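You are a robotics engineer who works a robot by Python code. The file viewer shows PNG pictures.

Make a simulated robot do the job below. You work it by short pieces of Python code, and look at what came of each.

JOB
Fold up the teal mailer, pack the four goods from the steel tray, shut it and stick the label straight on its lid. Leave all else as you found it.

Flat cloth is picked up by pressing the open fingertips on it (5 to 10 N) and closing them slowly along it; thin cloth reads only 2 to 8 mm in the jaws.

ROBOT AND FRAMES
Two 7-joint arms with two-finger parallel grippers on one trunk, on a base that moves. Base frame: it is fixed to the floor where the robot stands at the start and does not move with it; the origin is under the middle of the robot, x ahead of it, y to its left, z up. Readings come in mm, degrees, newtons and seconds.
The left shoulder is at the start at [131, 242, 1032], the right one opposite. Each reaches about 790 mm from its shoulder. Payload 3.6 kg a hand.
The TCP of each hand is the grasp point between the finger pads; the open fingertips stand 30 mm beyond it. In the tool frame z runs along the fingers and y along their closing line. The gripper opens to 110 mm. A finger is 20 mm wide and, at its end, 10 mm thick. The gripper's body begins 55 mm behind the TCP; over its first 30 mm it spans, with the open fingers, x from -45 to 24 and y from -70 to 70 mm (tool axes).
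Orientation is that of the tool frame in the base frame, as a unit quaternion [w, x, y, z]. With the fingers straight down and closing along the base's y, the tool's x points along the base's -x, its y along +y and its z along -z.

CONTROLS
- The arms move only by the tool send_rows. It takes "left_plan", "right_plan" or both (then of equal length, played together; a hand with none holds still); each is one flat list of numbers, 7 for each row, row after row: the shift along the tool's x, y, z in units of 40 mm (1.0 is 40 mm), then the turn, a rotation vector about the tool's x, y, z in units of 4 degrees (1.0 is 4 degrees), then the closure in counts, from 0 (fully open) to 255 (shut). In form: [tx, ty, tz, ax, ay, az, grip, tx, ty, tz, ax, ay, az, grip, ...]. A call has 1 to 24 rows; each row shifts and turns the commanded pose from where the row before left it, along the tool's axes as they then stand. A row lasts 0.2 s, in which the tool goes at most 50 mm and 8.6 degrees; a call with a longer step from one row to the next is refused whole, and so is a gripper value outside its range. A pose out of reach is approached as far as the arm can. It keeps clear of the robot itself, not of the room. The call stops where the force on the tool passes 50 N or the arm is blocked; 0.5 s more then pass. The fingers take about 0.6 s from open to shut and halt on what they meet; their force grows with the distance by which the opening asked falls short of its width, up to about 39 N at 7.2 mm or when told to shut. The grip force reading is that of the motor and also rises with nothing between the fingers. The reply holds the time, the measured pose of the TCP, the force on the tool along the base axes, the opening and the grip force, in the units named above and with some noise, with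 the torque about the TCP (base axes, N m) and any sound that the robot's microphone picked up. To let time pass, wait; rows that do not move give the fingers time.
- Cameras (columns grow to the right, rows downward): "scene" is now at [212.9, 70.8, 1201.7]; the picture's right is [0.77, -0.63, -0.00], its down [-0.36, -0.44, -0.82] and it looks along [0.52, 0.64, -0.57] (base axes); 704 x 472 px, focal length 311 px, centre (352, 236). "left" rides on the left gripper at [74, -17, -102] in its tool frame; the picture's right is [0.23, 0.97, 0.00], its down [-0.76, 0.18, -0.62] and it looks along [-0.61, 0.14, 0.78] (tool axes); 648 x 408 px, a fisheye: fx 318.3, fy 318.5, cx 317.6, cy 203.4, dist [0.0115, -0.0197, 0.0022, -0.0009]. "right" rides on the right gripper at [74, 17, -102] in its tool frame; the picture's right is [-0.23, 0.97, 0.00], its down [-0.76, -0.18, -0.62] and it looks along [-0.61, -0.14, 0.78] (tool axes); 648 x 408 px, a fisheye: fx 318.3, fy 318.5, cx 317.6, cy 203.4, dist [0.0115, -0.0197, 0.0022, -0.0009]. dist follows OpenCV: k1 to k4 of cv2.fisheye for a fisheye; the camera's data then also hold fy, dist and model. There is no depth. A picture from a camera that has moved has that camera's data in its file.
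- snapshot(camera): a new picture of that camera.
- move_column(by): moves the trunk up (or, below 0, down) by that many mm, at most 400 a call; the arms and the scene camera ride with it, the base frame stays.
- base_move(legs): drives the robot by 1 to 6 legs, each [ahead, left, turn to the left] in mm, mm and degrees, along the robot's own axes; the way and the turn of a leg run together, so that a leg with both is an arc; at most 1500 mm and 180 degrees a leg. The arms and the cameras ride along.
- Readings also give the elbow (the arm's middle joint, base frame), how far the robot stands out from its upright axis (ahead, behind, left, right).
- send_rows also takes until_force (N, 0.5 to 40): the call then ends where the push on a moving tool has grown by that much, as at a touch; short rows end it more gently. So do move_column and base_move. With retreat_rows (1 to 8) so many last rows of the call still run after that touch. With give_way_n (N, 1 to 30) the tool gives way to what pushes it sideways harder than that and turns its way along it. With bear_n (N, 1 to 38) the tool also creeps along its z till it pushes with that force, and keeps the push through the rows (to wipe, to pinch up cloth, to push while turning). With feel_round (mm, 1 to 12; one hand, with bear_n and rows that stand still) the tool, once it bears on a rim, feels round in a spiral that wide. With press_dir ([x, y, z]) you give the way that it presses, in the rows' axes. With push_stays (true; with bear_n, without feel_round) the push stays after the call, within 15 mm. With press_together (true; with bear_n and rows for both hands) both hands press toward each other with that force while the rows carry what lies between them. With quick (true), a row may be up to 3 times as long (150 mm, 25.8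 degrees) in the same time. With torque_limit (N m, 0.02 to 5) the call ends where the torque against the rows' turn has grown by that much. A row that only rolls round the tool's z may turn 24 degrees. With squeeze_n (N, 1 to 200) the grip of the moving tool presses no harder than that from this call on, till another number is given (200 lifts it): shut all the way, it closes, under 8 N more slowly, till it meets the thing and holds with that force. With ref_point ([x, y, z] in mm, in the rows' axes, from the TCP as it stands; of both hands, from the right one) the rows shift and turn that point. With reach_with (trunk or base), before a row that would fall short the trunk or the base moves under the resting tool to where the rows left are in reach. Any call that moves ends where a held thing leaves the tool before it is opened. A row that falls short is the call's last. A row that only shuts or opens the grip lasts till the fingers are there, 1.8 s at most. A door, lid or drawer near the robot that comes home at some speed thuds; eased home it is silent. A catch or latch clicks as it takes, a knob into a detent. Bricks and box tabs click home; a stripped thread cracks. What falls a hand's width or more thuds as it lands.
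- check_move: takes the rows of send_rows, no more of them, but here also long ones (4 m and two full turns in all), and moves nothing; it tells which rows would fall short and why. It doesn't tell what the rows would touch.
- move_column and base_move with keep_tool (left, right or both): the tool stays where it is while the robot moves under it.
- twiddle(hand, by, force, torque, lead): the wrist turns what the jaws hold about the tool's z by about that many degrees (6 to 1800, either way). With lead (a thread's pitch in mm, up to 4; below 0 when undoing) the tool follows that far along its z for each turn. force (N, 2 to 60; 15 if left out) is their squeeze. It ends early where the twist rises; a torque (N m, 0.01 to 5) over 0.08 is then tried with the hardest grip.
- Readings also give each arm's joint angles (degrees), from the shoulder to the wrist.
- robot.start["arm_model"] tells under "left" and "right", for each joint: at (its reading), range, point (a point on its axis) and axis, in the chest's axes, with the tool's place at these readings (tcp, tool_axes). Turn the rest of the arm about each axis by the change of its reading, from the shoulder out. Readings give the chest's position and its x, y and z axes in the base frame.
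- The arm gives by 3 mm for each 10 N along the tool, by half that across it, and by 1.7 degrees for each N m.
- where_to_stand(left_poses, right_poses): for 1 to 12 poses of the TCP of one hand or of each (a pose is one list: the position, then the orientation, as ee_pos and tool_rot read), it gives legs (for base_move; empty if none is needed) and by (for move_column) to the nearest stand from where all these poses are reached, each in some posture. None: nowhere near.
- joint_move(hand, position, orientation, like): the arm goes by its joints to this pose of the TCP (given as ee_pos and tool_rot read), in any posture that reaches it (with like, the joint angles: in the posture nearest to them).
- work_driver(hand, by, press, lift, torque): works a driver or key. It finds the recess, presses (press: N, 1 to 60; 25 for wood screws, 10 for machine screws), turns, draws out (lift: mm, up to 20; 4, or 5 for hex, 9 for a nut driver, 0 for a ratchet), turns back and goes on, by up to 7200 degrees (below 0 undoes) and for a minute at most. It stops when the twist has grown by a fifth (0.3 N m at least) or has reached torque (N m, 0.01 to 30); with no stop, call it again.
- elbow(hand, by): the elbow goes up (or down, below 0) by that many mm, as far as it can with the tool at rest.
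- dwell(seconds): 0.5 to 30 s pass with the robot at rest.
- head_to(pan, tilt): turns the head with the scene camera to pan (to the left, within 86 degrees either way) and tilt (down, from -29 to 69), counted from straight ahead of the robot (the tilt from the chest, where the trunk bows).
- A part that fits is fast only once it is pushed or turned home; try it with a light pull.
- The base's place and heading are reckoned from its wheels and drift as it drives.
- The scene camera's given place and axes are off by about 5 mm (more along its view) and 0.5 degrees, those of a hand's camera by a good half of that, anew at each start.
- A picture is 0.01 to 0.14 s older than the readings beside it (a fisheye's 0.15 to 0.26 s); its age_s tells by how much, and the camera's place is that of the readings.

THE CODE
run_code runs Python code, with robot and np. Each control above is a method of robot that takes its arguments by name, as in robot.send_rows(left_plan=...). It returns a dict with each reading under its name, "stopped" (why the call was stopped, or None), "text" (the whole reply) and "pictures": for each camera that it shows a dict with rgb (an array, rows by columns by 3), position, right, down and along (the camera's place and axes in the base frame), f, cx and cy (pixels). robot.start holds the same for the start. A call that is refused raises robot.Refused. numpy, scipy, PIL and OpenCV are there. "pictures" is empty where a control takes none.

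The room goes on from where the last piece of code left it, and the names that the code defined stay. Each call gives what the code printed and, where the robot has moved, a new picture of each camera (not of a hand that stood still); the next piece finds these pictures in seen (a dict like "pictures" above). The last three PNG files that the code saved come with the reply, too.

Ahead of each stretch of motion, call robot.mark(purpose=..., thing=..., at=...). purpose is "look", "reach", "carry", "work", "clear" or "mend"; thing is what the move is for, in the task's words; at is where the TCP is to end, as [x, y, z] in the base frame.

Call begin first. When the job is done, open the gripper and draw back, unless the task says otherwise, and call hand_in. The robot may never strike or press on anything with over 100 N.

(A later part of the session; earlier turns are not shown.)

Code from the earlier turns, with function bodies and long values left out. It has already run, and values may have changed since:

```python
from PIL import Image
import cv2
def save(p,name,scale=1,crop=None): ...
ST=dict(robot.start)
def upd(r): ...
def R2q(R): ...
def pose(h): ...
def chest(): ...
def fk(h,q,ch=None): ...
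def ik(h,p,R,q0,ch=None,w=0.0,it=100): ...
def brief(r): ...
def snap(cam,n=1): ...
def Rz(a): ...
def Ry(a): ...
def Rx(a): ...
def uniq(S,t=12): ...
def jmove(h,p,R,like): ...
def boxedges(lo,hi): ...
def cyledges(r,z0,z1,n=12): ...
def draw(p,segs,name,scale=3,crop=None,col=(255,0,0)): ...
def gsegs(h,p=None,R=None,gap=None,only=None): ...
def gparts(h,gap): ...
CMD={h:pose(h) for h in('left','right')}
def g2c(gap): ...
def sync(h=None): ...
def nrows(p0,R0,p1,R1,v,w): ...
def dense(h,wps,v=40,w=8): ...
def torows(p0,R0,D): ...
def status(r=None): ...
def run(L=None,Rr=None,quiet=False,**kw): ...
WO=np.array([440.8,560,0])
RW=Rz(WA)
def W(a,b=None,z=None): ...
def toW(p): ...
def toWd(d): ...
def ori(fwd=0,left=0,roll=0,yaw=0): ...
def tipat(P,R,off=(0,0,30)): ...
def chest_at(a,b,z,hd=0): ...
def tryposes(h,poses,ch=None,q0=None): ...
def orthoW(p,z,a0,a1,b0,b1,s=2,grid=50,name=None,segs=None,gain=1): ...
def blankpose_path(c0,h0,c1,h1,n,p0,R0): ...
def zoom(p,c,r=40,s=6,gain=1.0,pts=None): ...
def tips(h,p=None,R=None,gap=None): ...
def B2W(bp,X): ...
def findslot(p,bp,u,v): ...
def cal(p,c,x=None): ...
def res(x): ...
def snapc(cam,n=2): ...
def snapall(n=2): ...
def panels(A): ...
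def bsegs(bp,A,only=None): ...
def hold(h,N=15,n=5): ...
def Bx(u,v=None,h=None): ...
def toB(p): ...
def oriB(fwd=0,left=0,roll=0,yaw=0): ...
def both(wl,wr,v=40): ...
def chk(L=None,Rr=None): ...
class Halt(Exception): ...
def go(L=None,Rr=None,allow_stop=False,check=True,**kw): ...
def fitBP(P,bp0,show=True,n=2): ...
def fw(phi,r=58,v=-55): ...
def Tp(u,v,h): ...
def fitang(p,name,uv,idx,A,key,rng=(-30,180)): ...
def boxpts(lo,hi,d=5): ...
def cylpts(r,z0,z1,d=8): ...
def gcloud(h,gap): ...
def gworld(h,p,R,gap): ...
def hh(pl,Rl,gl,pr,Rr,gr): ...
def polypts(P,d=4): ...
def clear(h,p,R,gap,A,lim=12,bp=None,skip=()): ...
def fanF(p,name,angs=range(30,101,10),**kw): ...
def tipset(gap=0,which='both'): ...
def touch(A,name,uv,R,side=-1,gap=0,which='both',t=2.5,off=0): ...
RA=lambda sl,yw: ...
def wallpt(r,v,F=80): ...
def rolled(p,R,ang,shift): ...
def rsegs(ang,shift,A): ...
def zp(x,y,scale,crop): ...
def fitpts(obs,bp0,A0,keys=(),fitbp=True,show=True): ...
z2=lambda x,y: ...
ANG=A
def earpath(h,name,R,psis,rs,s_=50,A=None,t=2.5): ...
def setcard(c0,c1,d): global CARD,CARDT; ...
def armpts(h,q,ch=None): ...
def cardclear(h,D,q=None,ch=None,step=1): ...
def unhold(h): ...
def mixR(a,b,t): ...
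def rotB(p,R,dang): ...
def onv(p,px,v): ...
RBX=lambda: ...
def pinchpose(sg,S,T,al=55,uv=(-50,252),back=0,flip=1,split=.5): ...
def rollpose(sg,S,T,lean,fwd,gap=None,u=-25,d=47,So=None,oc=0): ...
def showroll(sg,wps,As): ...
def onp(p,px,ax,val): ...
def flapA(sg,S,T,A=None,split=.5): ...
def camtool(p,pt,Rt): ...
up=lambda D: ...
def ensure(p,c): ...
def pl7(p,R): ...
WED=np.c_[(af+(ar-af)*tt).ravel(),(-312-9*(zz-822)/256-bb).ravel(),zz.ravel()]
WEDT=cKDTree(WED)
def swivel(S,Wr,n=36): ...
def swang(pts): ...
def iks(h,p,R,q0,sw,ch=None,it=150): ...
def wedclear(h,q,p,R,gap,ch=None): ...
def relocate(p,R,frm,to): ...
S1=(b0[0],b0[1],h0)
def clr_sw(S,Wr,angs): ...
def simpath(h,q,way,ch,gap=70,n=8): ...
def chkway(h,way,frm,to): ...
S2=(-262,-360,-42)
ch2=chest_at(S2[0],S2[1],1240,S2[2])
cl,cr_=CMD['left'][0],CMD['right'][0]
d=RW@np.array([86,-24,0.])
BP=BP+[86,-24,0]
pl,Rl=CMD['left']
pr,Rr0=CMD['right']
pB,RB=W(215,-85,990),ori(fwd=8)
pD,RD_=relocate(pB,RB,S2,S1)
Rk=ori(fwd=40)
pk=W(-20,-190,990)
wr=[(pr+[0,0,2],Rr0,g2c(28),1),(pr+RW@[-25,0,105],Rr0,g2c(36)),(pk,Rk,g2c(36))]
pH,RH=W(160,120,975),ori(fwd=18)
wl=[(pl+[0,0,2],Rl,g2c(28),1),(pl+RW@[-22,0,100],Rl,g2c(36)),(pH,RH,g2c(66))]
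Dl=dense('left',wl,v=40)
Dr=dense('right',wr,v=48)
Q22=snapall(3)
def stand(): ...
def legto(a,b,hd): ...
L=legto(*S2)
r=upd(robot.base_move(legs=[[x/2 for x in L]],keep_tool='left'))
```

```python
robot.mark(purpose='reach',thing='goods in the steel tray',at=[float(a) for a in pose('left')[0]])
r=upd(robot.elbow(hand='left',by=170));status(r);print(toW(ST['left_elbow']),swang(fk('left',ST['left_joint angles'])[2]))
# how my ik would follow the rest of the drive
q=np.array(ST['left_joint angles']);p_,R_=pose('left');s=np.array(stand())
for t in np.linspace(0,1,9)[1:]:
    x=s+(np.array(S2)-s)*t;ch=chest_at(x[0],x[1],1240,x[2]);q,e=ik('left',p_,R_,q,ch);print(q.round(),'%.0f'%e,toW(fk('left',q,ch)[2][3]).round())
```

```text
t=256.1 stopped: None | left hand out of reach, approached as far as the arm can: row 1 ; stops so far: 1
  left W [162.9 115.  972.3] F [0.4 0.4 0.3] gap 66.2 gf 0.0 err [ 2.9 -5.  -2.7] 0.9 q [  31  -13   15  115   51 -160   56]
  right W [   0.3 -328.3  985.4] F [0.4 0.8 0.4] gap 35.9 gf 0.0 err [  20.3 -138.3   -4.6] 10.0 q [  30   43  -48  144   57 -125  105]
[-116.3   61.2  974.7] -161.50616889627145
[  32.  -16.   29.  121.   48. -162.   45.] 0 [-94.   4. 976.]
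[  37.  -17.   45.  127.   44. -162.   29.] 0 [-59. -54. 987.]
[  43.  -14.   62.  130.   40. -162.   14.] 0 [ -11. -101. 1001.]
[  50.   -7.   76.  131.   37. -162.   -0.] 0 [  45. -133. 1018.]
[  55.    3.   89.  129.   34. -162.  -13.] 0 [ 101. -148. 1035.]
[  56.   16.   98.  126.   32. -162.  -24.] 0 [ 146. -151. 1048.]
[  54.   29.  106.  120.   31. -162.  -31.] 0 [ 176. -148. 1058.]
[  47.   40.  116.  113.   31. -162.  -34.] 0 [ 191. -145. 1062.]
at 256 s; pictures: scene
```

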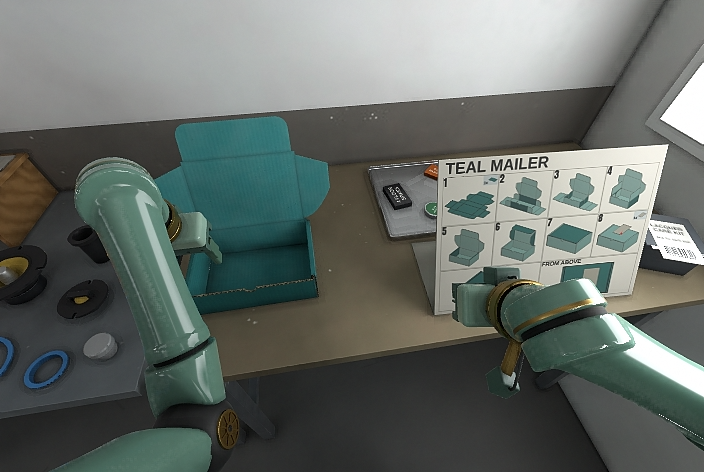

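```python
S1=stand();ch1=chest()
pB,RB=W(205,-95,1000),ori(fwd=10,yaw=5)
for sw in(100,112):
    qB,e=iks('left',pB,RB,[-10,60,30,125,120,-140,105],sw,ch2);print(sw,qB.round(),round(e))
qB,e=iks('left',pB,RB,[-10,60,30,125,120,-140,105],108,ch2)
pD,RD_=relocate(pB,RB,S2,S1);print(toW(pD),qB.round())
q=np.array(ST['left_joint angles'])
for t in np.linspace(0,1,9):
    qq=q+(qB-q)*t;p_,R_,pts,_=fk('left',qq);print(toW(p_).round(),'tip',toW(p_+R_@[0,0,30]).round(),'elbow',toW(pts[3]).round(),clear('left',p_,R_,66,ANG,lim=40))
# hand's way during the remaining arc
L=legto(*S2);print(L)
for t in np.linspace(0,1,7):
    th=L[2]*t;tt=np.radians(th)/2;dl=Rz(S1[2])@Rz(th/2)@np.array([L[0]*t,L[1]*t,0])*(np.sin(tt)/tt if t else 1);s=(S1[0]+dl[0],S1[1]+dl[1],S1[2]+th)
    p_,R_=relocate(pD,RD_,S1,s);pr_,Rr_=relocate(*pose('right'),S1,s)
    print(np.round(s),toW(p_).round(),clear('left',p_,R_,66,ANG,lim=40),toW(pr_).round(),min(WEDT.query((v-WO)@RW)[0].min() for v in gworld('right',pr_,Rr_,36).values()).round())
```

```text
100 [ -64.   42.   71.  139.  104. -110.   85.] 8
112 [ -52.   38.   68.  139.  109. -125.   89.] 0
[-101.   399.2 1000. ] [ -56.   40.   69.  139.  107. -120.   87.]
[162. 115. 973.] tip [171. 115. 944.] elbow [-115.   63.  974.] []
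[118. 177. 913.] tip [125. 177. 884.] elbow [-160.  110.  944.] ['f-/F 1', 'f-/EFL 6', 'f-/SL 9', 'f-/PL 2', 'f-/IL 2']
[ 67. 240. 878.] tip [ 72. 239. 848.] elbow [-212.  159.  929.] []
[ 14. 298. 866.] tip [ 19. 298. 837.] elbow [-265.  207.  930.] []
[-32. 348. 876.] tip [-27. 349. 847.] elbow [-315.  254.  948.] []
[-67. 385. 902.] tip [-62. 388. 872.] elbow [-358.  298.  981.] []
[-89. 407. 936.] tip [-84. 410. 907.] elbow [-389.  338. 1024.] []
[-99. 411. 971.] tip [-94. 414. 942.] elbow [-406.  373. 1074.] []
[-100.  397. 1001.] tip [-96. 401. 971.] elbow [-409.  402. 1126.] []
[209.10332031284236, -219.99728512169537, -32.4]
[-353.  -75.  -10.] [-101.  399. 1000.] [] [   0. -328.  985.] 97.0
[-327. -118.  -15.] [ -31.  330. 1000.] [] [   1. -404.  985.] 94.0
[-305. -164.  -20.] [  32.  255. 1000.] [] [  -5. -479.  985.] 98.0
[-287. -211.  -26.] [  87.  174. 1000.] [] [ -19. -553.  985.] 108.0
[-274. -260.  -31.] [ 135.   88. 1000.] [] [ -39. -626.  985.] 125.0
[-266. -310.  -37.] [ 174.   -2. 1000.] [] [ -66. -696.  985.] 147.0
[-262. -360.  -42.] [ 205.  -95. 1000.] [] [ -99. -764.  985.] 178.0
at 256 s; pictures: none, as the robot has not moved
```

```python
sync()
pl,Rl=pose('left')
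for nm,pB,RB in(('a',W(235,-85,985),ori(fwd=0,yaw=5)),('b',W(250,-70,990),ori(fwd=25,yaw=25)),('c',W(250,-60,985),ori(fwd=35,yaw=35))):
    pD,RD_=relocate(pB,RB,S2,S1)
    way=[(pl,Rl),(W(70,270,985),mixR(Rl,RD_,.4)),(pD,RD_)]
    q,o=simpath('left',np.array(ST['left_joint angles']),way,ch1);print(nm,toW(pD).round(),o)
    print(chk(dense('left',[w+(g2c(66),) for w in way[1:]])),clear('left',pB,RB,66,ANG,lim=50))
    for sw in(100,115,130): qq,e=iks('left',pB,RB,q,sw,ch2);print('   ',sw,qq.round(),round(e))
```

```text
a [-81. 424. 985.] ['[  50  -21   58  127   25 -162   18] sw-133 c342 e18', '[  58    6   85  125   10 -162   -3] sw-127 c347']
check: left hand would fall short: row 1, 2, 3, 4, 5, 6, 7, 8, 9, 10, 11 (row 1: the arm would meet the robot's body; short by 20.0 mm and 2.0 degrees; another posture of the arm reaches the last pose; with reach_with the robot looks for a place from which the rows are in reach)
False []
    100 [ -61.   51.   68.  125.  115. -116.   84.] 0
    115 [ -44.   45.   62.  125.  121. -138.   93.] 0
    130 [ -29.   43.   60.  124.  162. -162.  140.] 126
b [-76. 444. 990.] ['[  32  -16   43  134   43 -162   42] sw-150 c376', '[  33    2   78  137   48 -160   40] sw-153 c383']
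check: left hand would fall short: row 2, 3, 4 (row 2: the arm would meet the robot's body; short by 35.0 mm and 4.0 degrees; another posture of the arm reaches the last pose; with reach_with the robot looks for a place from which the rows are in reach)
False ['f-/L 36', 'f-/DR 29']
    100 [ -62.   43.   64.  138.   81. -104.  103.] 0
    115 [ -47.   36.   61.  138.   84. -119.  100.] 0
    130 [ -33.   30.   60.  138.   87. -134.   99.] 0
c [-82. 453. 985.] ['[  23   -9   34  135   50 -161   58] sw-163 c383', '[   5    3   65  140   49 -139   63] sw177 c433 e4']
True ['f-/L 22', 'f-/DR 22']
    100 [ -60.   42.   57.  141.   66. -108.  118.] 0
    115 [ -46.   34.   54.  141.   67. -119.  110.] 0
    130 [ -33.   26.   54.  141.   67. -128.  102.] 0
at 256 s; pictures: scene
```

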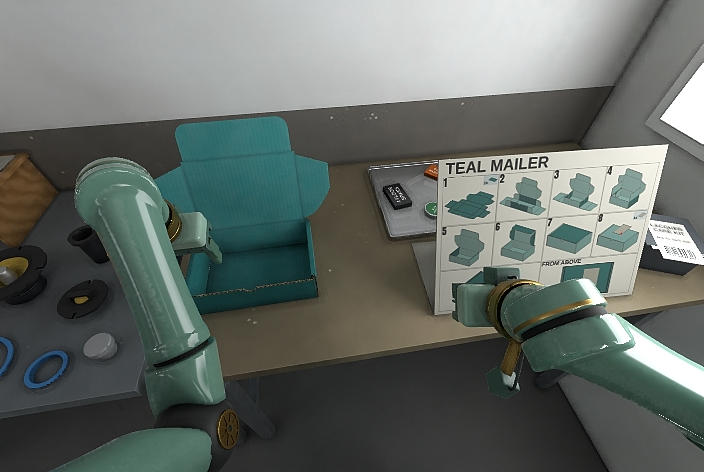

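```python
best=[]
for pu,Ru in((W(120,170,1050),ori(fwd=42,yaw=5)),(W(100,200,1040),ori(fwd=45,yaw=15))):
    q1,o=simpath('left',np.array(ST['left_joint angles']),[(pl,Rl),(pu,Ru)],ch1);print(o,chk(dense('left',[(pu,Ru,g2c(66))])))
    for pB,RB in((W(285,-195,1040),ori(fwd=5,yaw=5)),(W(270,-150,1040),ori(fwd=5,yaw=5))):
        for sw in(95,110):
            qB,e=iks('left',pB,RB,[-10,60,30,125,120,-140,105],sw,ch2);pD,RD_=relocate(pB,RB,S2,S1)
            T=[];cl=[]
            for t in np.linspace(0,1,13):
                qq=q1+(qB-q1)*t;p_,R_,pts,_=fk('left',qq);T.append(toW(p_+R_@[0,0,30]));cl+=clear('left',p_,R_,66,ANG,lim=30)
            T=np.array(T);print('  ',sw,qB.round(),round(e),toW(pD).round(),'lowest',T[T[:,2].argmin()].round(),cl[:3])
```

```text
['[  21   -4   14  141   52 -147   53] sw-172 c385'] True
   95 [ -64.   74.   73.  126.  119. -112.  104.] 7 [  20.  358. 1040.] lowest [ 48. 330. 932.] []
   110 [ -31.   67.   48.  126.  125. -134.  114.] 0 [  20.  358. 1040.] lowest [ 66. 320. 951.] []
   95 [ -64.   65.   80.  128.  119. -112.   96.] 46 [ -17.  388. 1040.] lowest [ 42. 330. 930.] []
   110 [ -44.   61.   63.  128.  125. -133.  106.] 0 [ -17.  388. 1040.] lowest [ 46. 323. 934.] []
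check: left hand would fall short: row 4 (row 4: joint 4 at its end (1 is at the shoulder); short by 8.0 mm and 2.0 degrees; the last pose is in reach with the trunk moved by 50.0 mm; with reach_with the robot looks for a place from which the rows are in reach)
['[  13    2   13  142   44 -138   58] sw180 c388 e22'] False
   95 [ -64.   74.   73.  126.  119. -112.  104.] 7 [  20.  358. 1040.] lowest [ 40. 348. 928.] []
   110 [ -31.   67.   48.  126.  125. -134.  114.] 0 [  20.  358. 1040.] lowest [ 70. 314. 944.] []
   95 [ -64.   65.   80.  128.  119. -112.   96.] 46 [ -17.  388. 1040.] lowest [ 34. 349. 927.] []
   110 [ -44.   61.   63.  128.  125. -133.  106.] 0 [ -17.  388. 1040.] lowest [ 37. 339. 929.] []
at 256 s; pictures: scene
```

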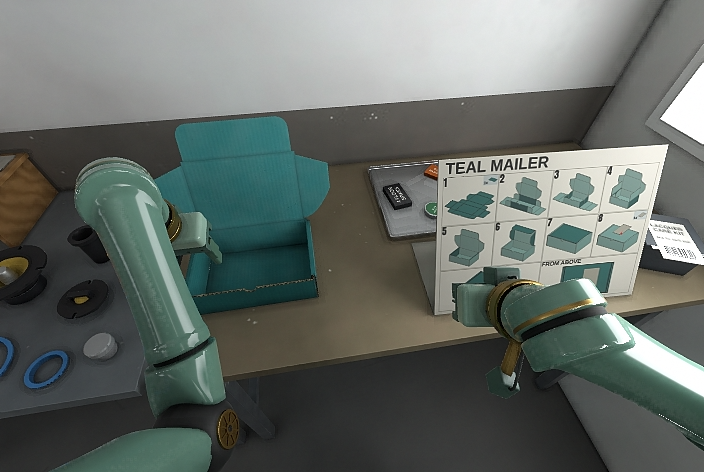

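```python
import inspect
Q23=snapall()
for k in Q23: save(Q23[k],k+'.png',1.5)
status(); print(stand(), chest()[0])
```

```text
  left W [162.9 115.  972.3] F [0.4 0.4 0.3] gap 66.2 gf 0.0 err [0. 0. 0.] 0.0 q [  31  -13   15  115   51 -160   56]
  right W [   0.3 -328.3  985.4] F [0.4 0.8 0.4] gap 35.9 gf 0.0 err [0. 0. 0.] 0.0 q [  30   43  -48  144   57 -125  105]
(np.float64(-353.28230186730354), np.float64(-74.76031826670726), -9.600000000000001) [ 120.4  496.  1240.5]
at 256 s; pictures: scene.png, left.png, right.png
```

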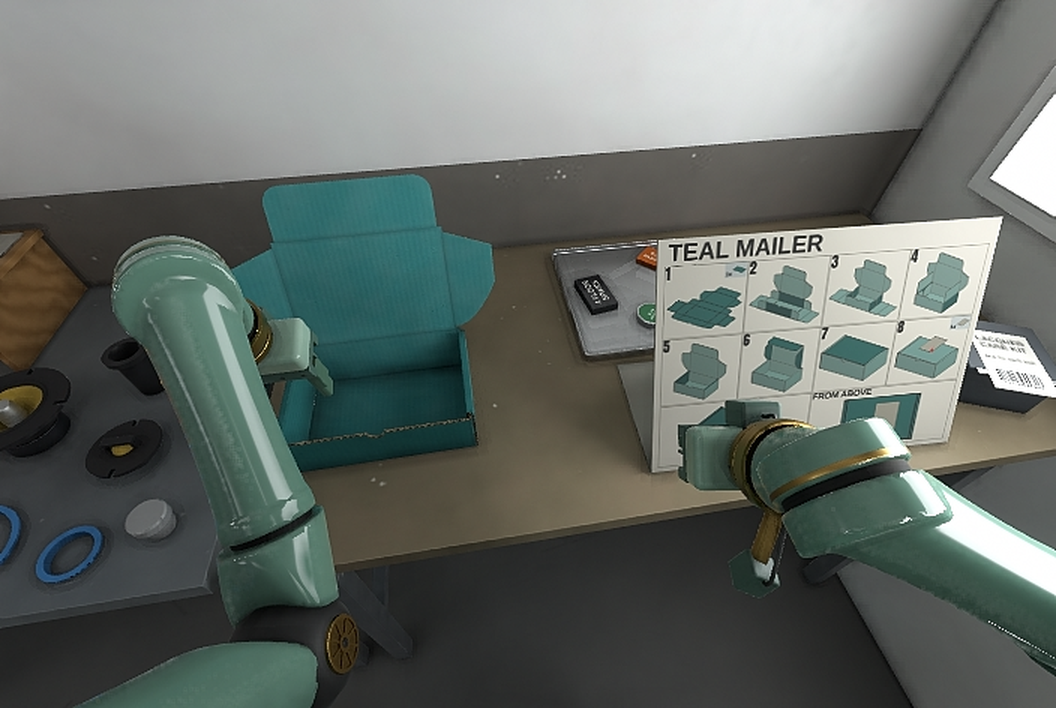

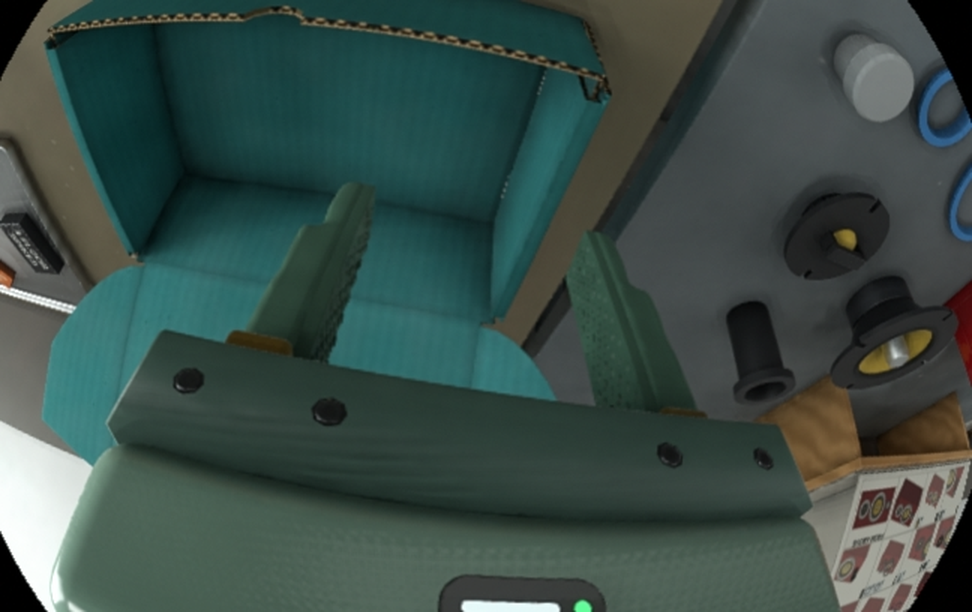

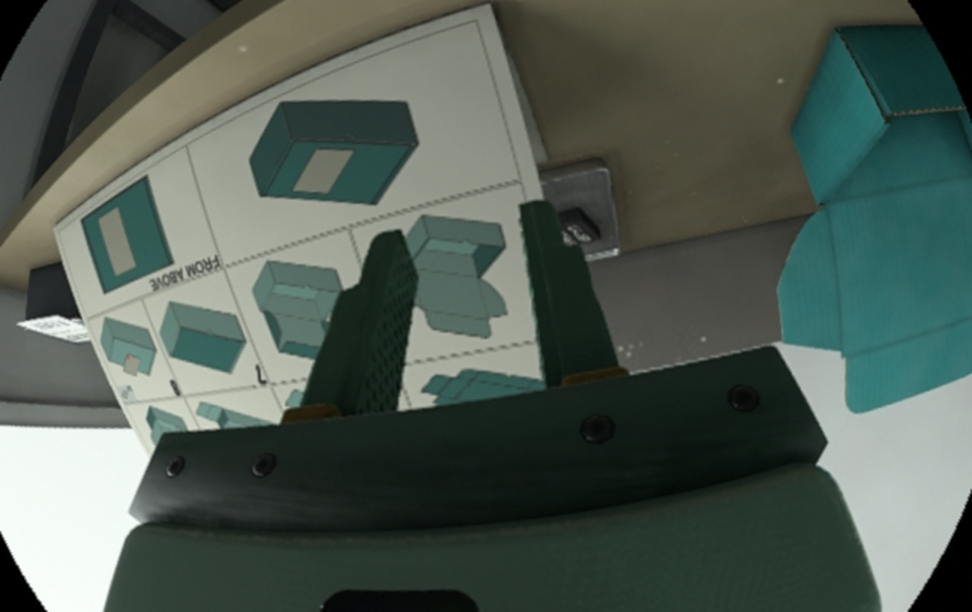

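```python
S2=(-262,-360,-42)
pD,RD_=relocate(W(285,-195,1040),ori(fwd=5,yaw=5),S2,stand())
print(toW(pD))
robot.mark(purpose='reach',thing='goods in the steel tray',at=[float(a) for a in W(285,-195,1040)])
sync()
r=go(dense('left',[(W(120,170,1050),ori(fwd=42,yaw=5))],v=45))
try:
    r=jmove('left',pD,RD_,like=[-31,67,48,126,125,-134,114]);sync();status(r)
except robot.Refused as e: print('refused',e)
```

```text
[  20.2  357.7 1040. ]
t=257.4 stopped: None | left joints allow a turn about the tool's z of: [280.0, -20.0] ; stops so far: 1
  left W [ 118.   169.2 1051. ] F [ 0.6 -0.2  0. ] gap 66.2 gf 0.1 err [-2.  -0.8  1. ] 0.4 q [  21   -5   14  142   52 -148   52]
  right W [   0.3 -328.   985.7] F [0.2 0.4 0.3] gap 35.9 gf 0.1 err [-0.   0.3  0.3] 0.1 q [  30   43  -48  144   57 -125  105]
t=260.0 stopped: None | stops so far: 1
  left W [  20.2  357.  1040.2] F [ 0.5 -0.4 -0.3] gap 66.2 gf 0.1 err [0. 0. 0.] 0.0 q [ -32   68   49  125  124 -132  113]
  right W [   0.2 -327.7  985.8] F [ 0.2  0.2 -0.5] gap 35.9 gf 0.1 err [0. 0. 0.] 0.0 q [  29   43  -48  144   57 -125  105]
at 260 s; pictures: scene, left
```

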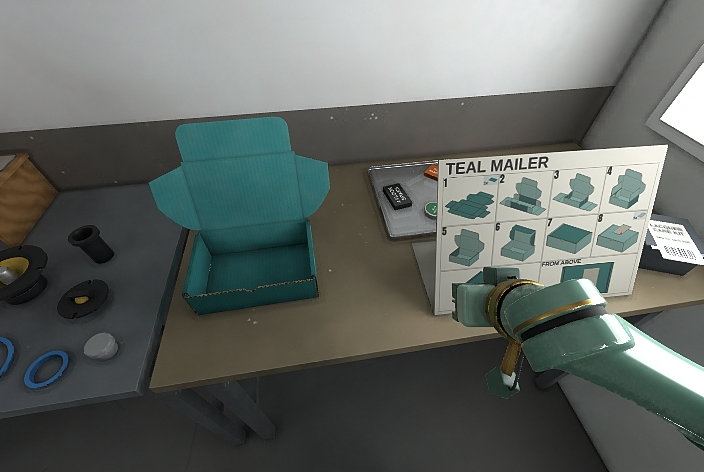

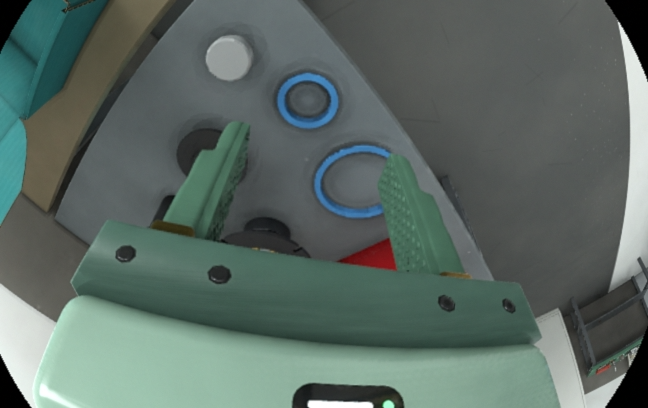

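```python
leg=legto(*S2);print(leg)
s0=stand();p0,R0=pose('left');pr0,Rr0=pose('right')
for t in np.linspace(0,1,11):
    th=leg[2]*t;tt=np.radians(th)/2
    v=Rz(th/2)@np.array([leg[0]*t,leg[1]*t,0])*(np.sin(tt)/tt if abs(tt)>1e-6 else 1)
    w=np.array([s0[0],s0[1],0])+Rz(s0[2])@v;s=(w[0],w[1],s0[2]+th)
    p,R=relocate(p0,R0,s0,s);pr,Rr=relocate(pr0,Rr0,s0,s)
    G=gworld('right',pr,Rr,36);toWm=lambda X:(np.atleast_2d(X)-WO)@RW
    print(np.round(s),toW(p).round(),clear('left',p,R,66,ANG,lim=70),toW(pr).round(),min(WEDT.query(toWm(v))[0].min() for v in G.values()).round())
```

```text
[209.10332031284236, -219.99728512169537, -32.4]
[-353.  -75.  -10.] [  20.  357. 1040.] [] [   0. -328.  986.] 97.0
[-337. -100.  -13.] [  60.  310. 1040.] [] [   2. -373.  986.] 95.0
[-322. -127.  -16.] [  98.  260. 1040.] [] [   0. -418.  986.] 95.0
[-309. -154.  -19.] [ 132.  208. 1040.] [] [  -3. -463.  986.] 97.0
[-297. -182.  -23.] [ 163.  155. 1040.] [] [ -10. -508.  986.] 101.0
[-287. -211.  -26.] [ 192.   99. 1040.] [] [ -19. -552.  986.] 108.0
[-279. -240.  -29.] [ 217.   43. 1040.] [] [ -30. -596.  986.] 117.0
[-272. -270.  -32.] [ 239.  -15. 1040.] ['f-/L 69'] [ -44. -639.  986.] 129.0
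[-267. -300.  -36.] [ 258.  -75. 1040.] ['f+/L 68', 'f-/L 63', 'f-/DR 54'] [ -60. -682.  986.] 142.0
[-264. -330.  -39.] [ 273. -135. 1040.] ['f+/L 55', 'f+/DR 52', 'f-/DR 51'] [ -78. -723.  986.] 158.0
[-262. -360.  -42.] [ 285. -196. 1040.] ['f+/DR 42'] [ -99. -763.  986.] 178.0
at 260 s; pictures: none, as the robot has not moved
```

```python
r=upd(robot.base_move(legs=[leg]));sync();status(r);print(stand(),toW(chest()[0]))
```

```text
t=263.0 stopped: None | stops so far: 1
  left W [ 290.9 -216.1 1040.7] F [0.5 0.3 0.4] gap 66.2 gf 0.1 err [0. 0. 0.] 0.0 q [ -32   68   49  125  124 -132  113]
  right W [-107.7 -771.7  985.7] F [ 0.3 -0.1 -0.2] gap 35.9 gf 0.1 err [0. 0. 0.] 0.0 q [  29   43  -48  144   57 -125  105]
(np.float64(-260.12743330658094), np.float64(-364.8790189108306), -43.7) [-233.8 -393.9 1241.3]
at 263 s; pictures: scene, right, left
```

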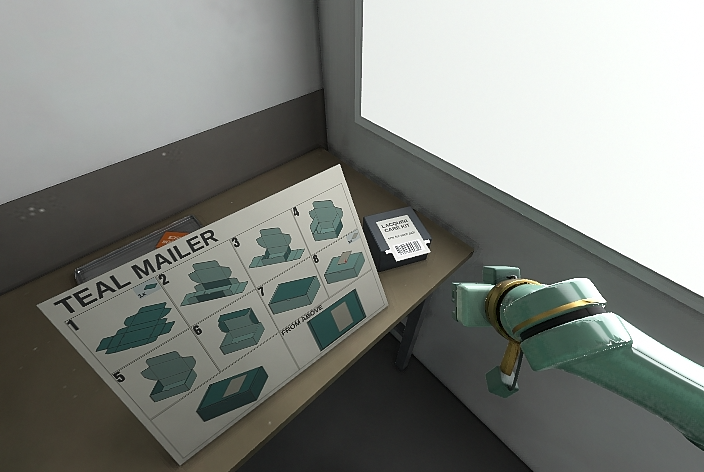

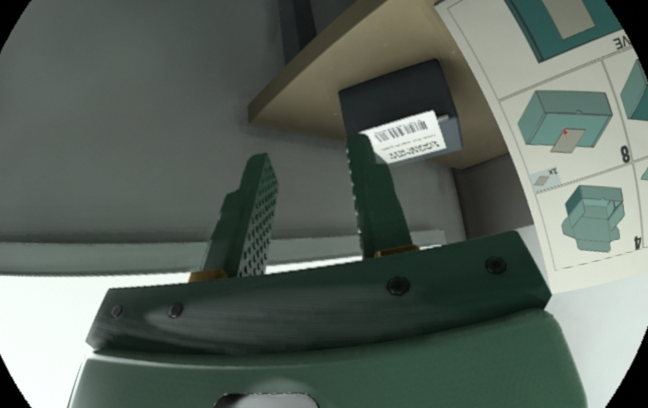

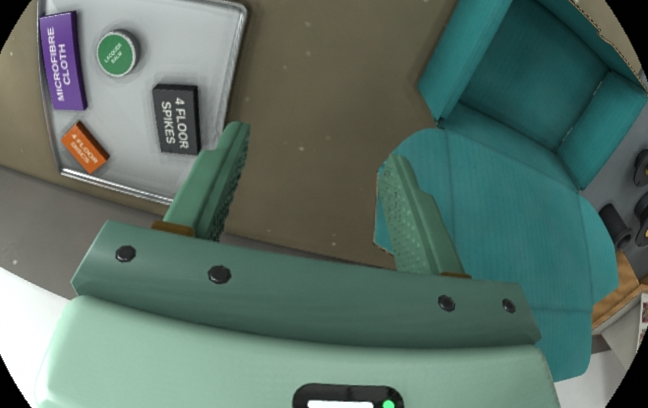

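```python
Q24=snapall(3)
p=Q24['left']
edge=[(W(0,212,820.5),W(0,-1000,820.5)),(W(590,212,820.5),W(590,-1000,820.5))]
draw(p,bsegs(BP,ANG,['base','F','B','L','T','DL','DR','PL','PR','SL','SR'])+edge,'a.png',2.2)
im=orthoW(p,840,230,570,-570,-240,s=3,name='b.png')
print(WED.shape, WED.min(0),WED.max(0))
draw(Q24['scene'],edge,'c.png',2)
```

```text
(15741, 3) [  55. -737.  822.] [ 245. -312. 1078.]
at 263 s; pictures: a.png, b.png, c.png
```

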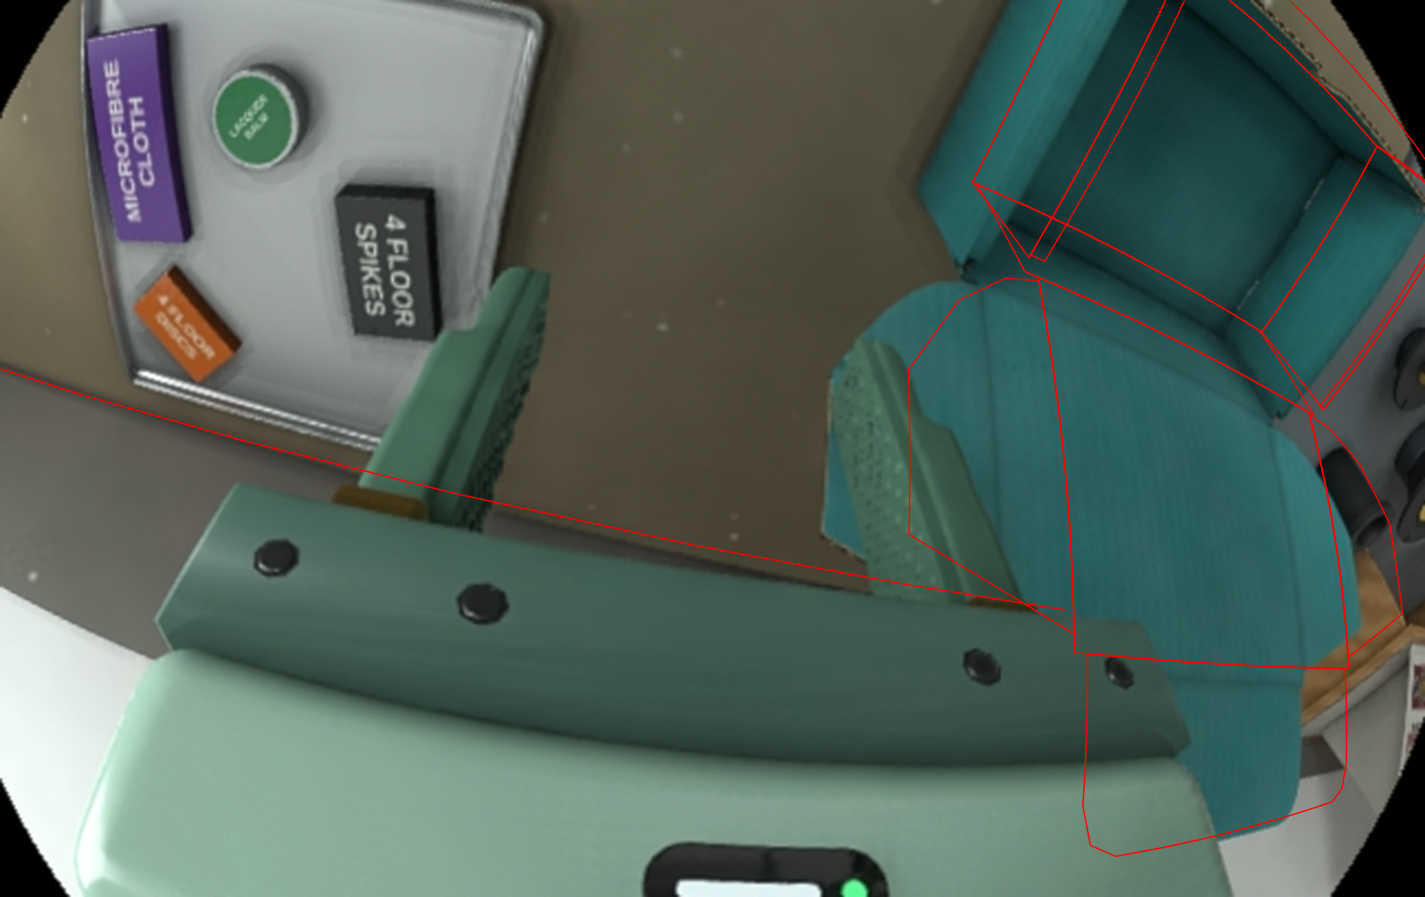

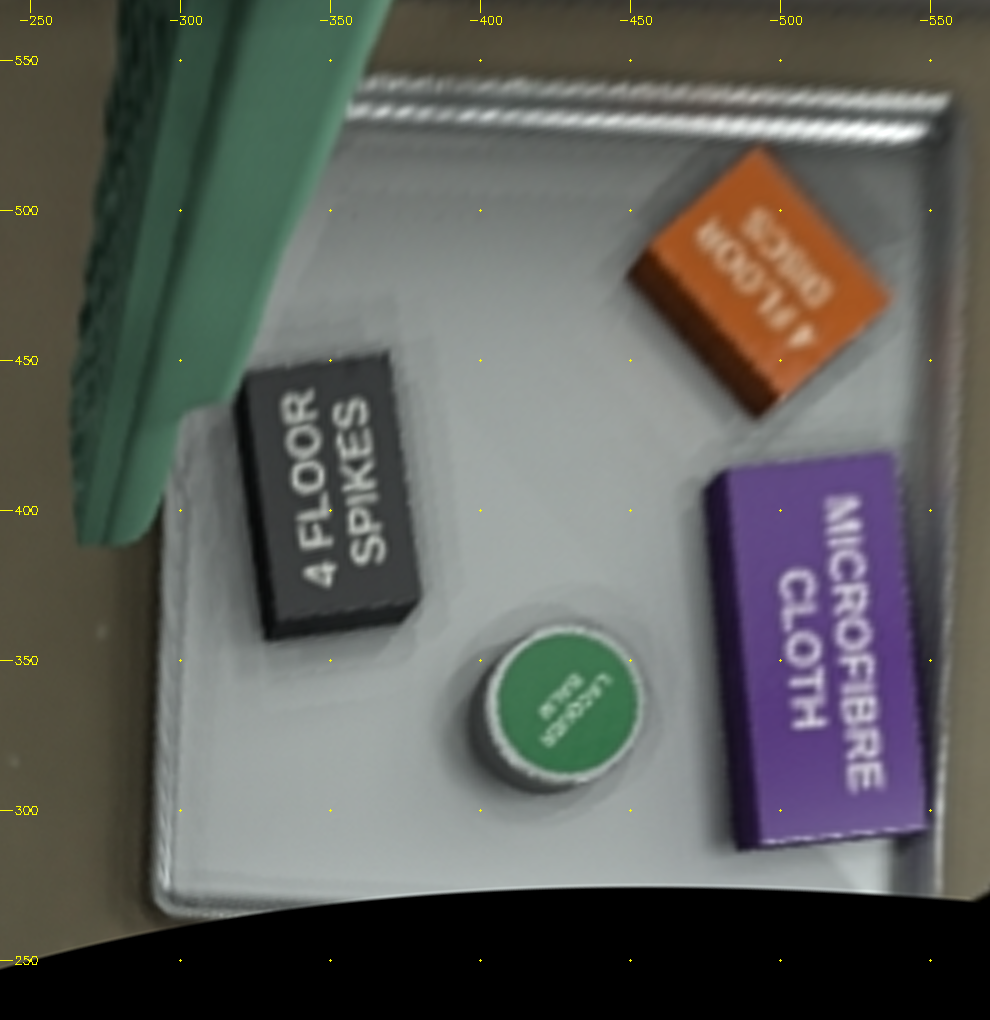

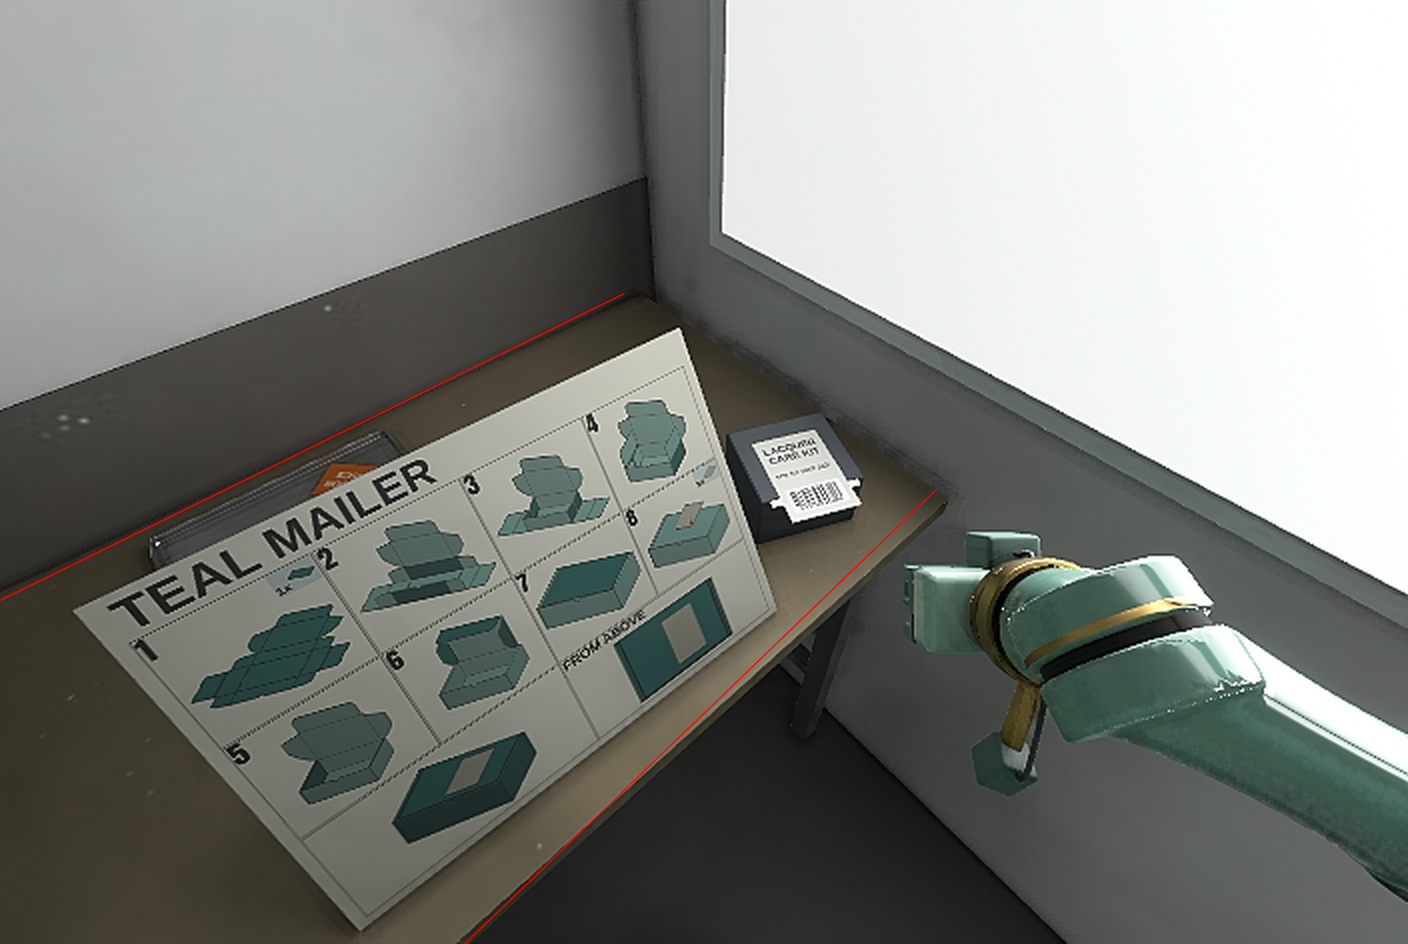

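```python
print(WO,RW)
def hp(im):
    g=im.astype(np.float32).mean(2);d=g-cv2.GaussianBlur(g,(0,0),8);return np.clip(128+d*6,0,255).astype(np.uint8)
ims=[]
for p in [Q22['scene'],Q22['right'],Q24['left'],Q24['scene']]:
    im=orthoW(p,820.5,-30,600,-420,-50,s=1.4,grid=0);ims.append(np.dstack([hp(im)]*3))
Image.fromarray(np.hstack(ims)).save('a.png')
```

```text
[440.8 560.    0. ] [[ 1.   0.1  0. ]
 [-0.1  1.  -0. ]
 [-0.   0.   1. ]]
at 263 s; pictures: none, as the robot has not moved
```

View /tmp/a.png

```text
The path /tmp/a.png does not exist. Please provide a valid path.
```

```python
import os;print(os.getcwd(),os.listdir('.')[:20])
Image.fromarray(np.hstack(ims)).save('specks.png')
```

```text
/workdir/runs/start0 ['now.json', 'q7s.png', '.link', 'q22l.png', 'q2s.png', 'q6s.png', 'q9s.png', '.new', 'a.png', 'q3s.png', 'q1s.png', 'q2r.png', 'q22s.png', '.mark', 'c.png', 'scene.png', 'q8r.png', 'q5s.png', 'q0_scene.png', '.shown']
at 263 s; pictures: none, as the robot has not moved
```

View /workdir/runs/start0/specks.png

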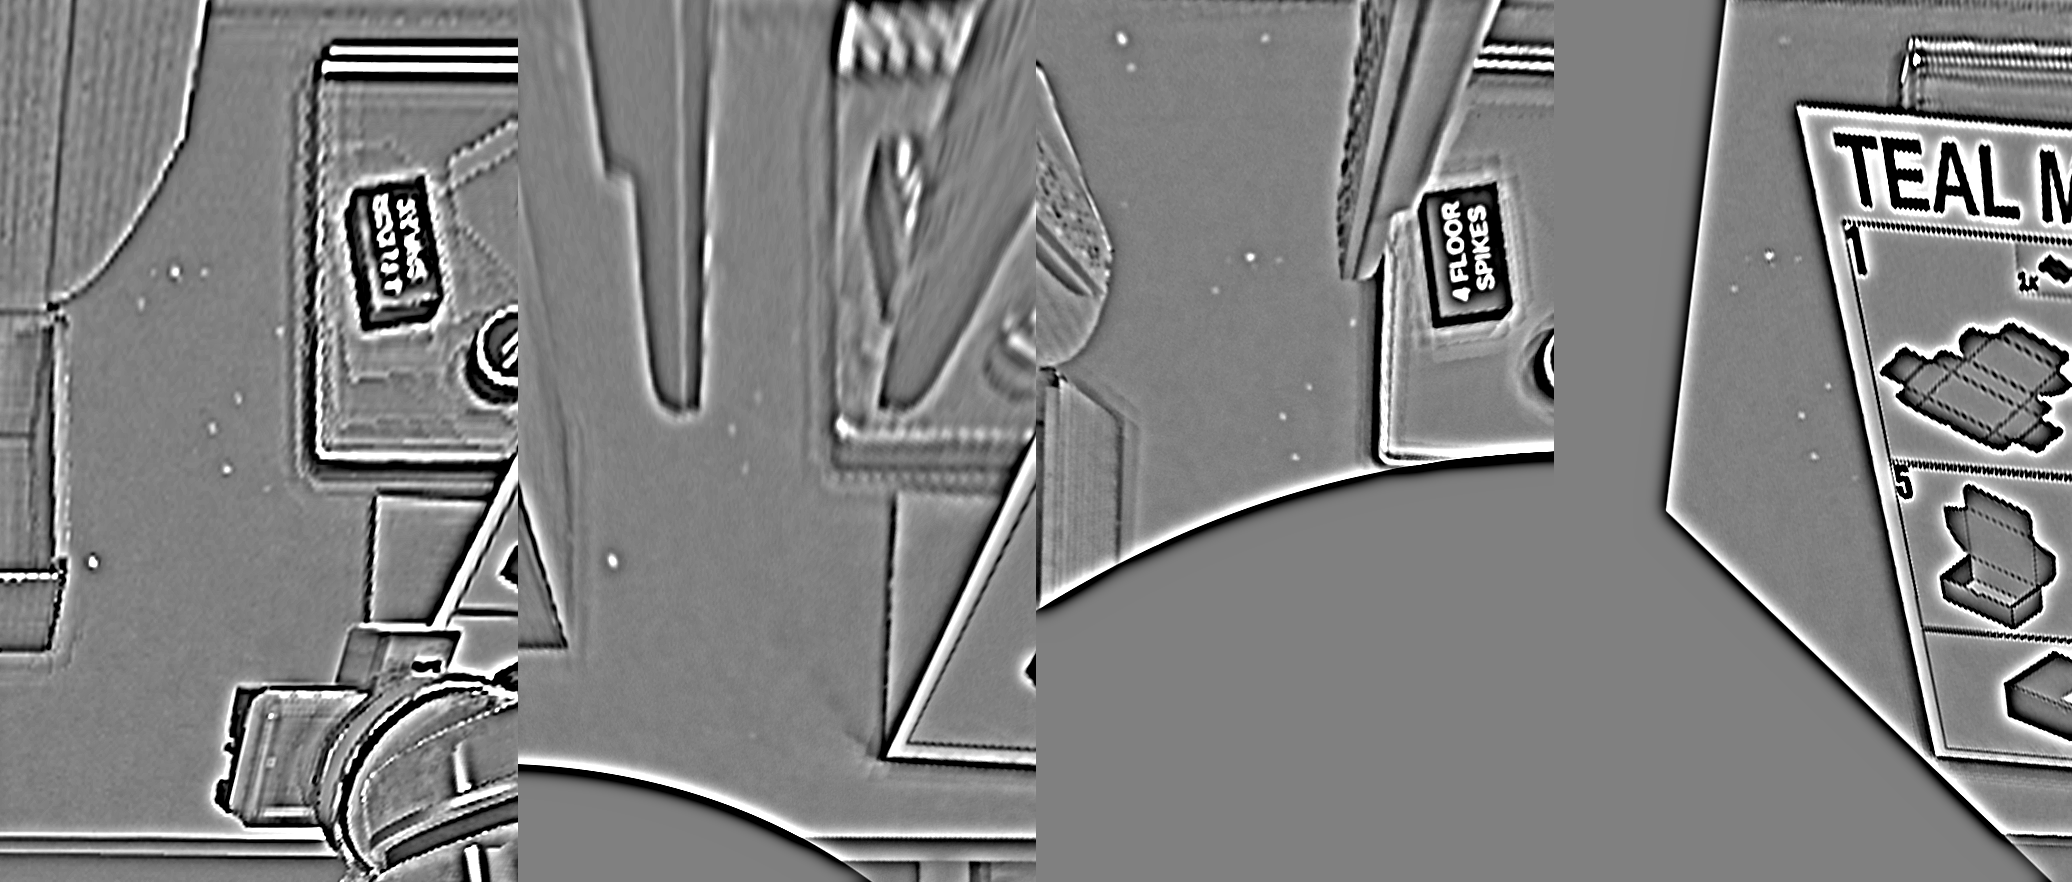

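```python
def pxab(x,y): return np.array([600-(y+.5)/1.4,-50-(x+.5)/1.4])
old=np.array([pxab(*q) for q in [(175,271),(141,302),(238,398),(212.5,427.5),(227,469),(279,331),(368,757)]])
new=np.array([pxab(*q) for q in [(214.5,256),(179,289),(273.5,386),(246.5,415.5),(259,456.5),(316,322),(382,757)]])
def rigid(old,new):
    mo,mn=old.mean(0),new.mean(0);A=old-mo;B=new-mn
    th=np.arctan2((A[:,0]*B[:,1]-A[:,1]*B[:,0]).sum(),(A*B).sum());Q=Rz(np.degrees(th))[:2,:2];t=mn-Q@mo
    return np.degrees(th),t,(old@Q.T+t-new)
print(rigid(old,new));print(rigid(old[:6],new[:6]))
WO0,RW0=WO.copy(),RW.copy()
def setW(th,t,base=None):
    """new W: point with old coords x now appears at Q x+t"""
    global WO,RW,WROT
    o,Rr=base if base else (WO,RW)
    WO=o+Rr@np.array([t[0],t[1],0]);RW=Rr@Rz(th);WROT=np.degrees(np.arctan2(RW[1,0],RW[0,0]))
def stand():
    x,y,h=ST['robot x, y, heading'];w=toW([x,y,0]);return (w[0],w[1],h-WROT)
th,t,_=rigid(old,new);setW(th,t,(WO0,RW0));print(WO,WROT,stand())
edge=[(W(0,212,820.5),W(0,-1000,820.5)),(W(590,212,820.5),W(590,-1000,820.5))]
draw(Q24['left'],bsegs(BP,ANG,['base','F','B','L','T','DL','DR','PL','PR','SL','SR'])+edge,'r1.png',2.2)
draw(Q24['scene'],edge+[(W(55,-312,822),W(211,-312,1078)),(W(211,-312,1078),W(211,-730,1078)),(W(55,-312,822),W(55,-730,822))],'r2.png',2)
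```

```text
(np.float64(-3.072102039715163), array([19.6, -7.8]), array([[-1.1, -1.1],
       [ 1.7, -1. ],
       [-1.2,  1. ],
       [-0.2,  1. ],
       [-1.1,  1.2],
       [-0.7, -0.5],
       [ 2.7, -0.5]]))
(np.float64(-1.9638280415990637), array([ 15.9, -14.3]), array([[-1.1,  0.1],
       [ 1.2, -0.2],
       [-0.4,  0.4],
       [ 0.2,  0.1],
       [-0.5, -0.3],
       [ 0.7, -0.1]]))
[459.9 551.1   0. ] -6.3721020397151635 (np.float64(-260.1875041385207), np.float64(-371.54865559546016), np.float64(-40.627897960284834))
at 263 s; pictures: r1.png, r2.png
```

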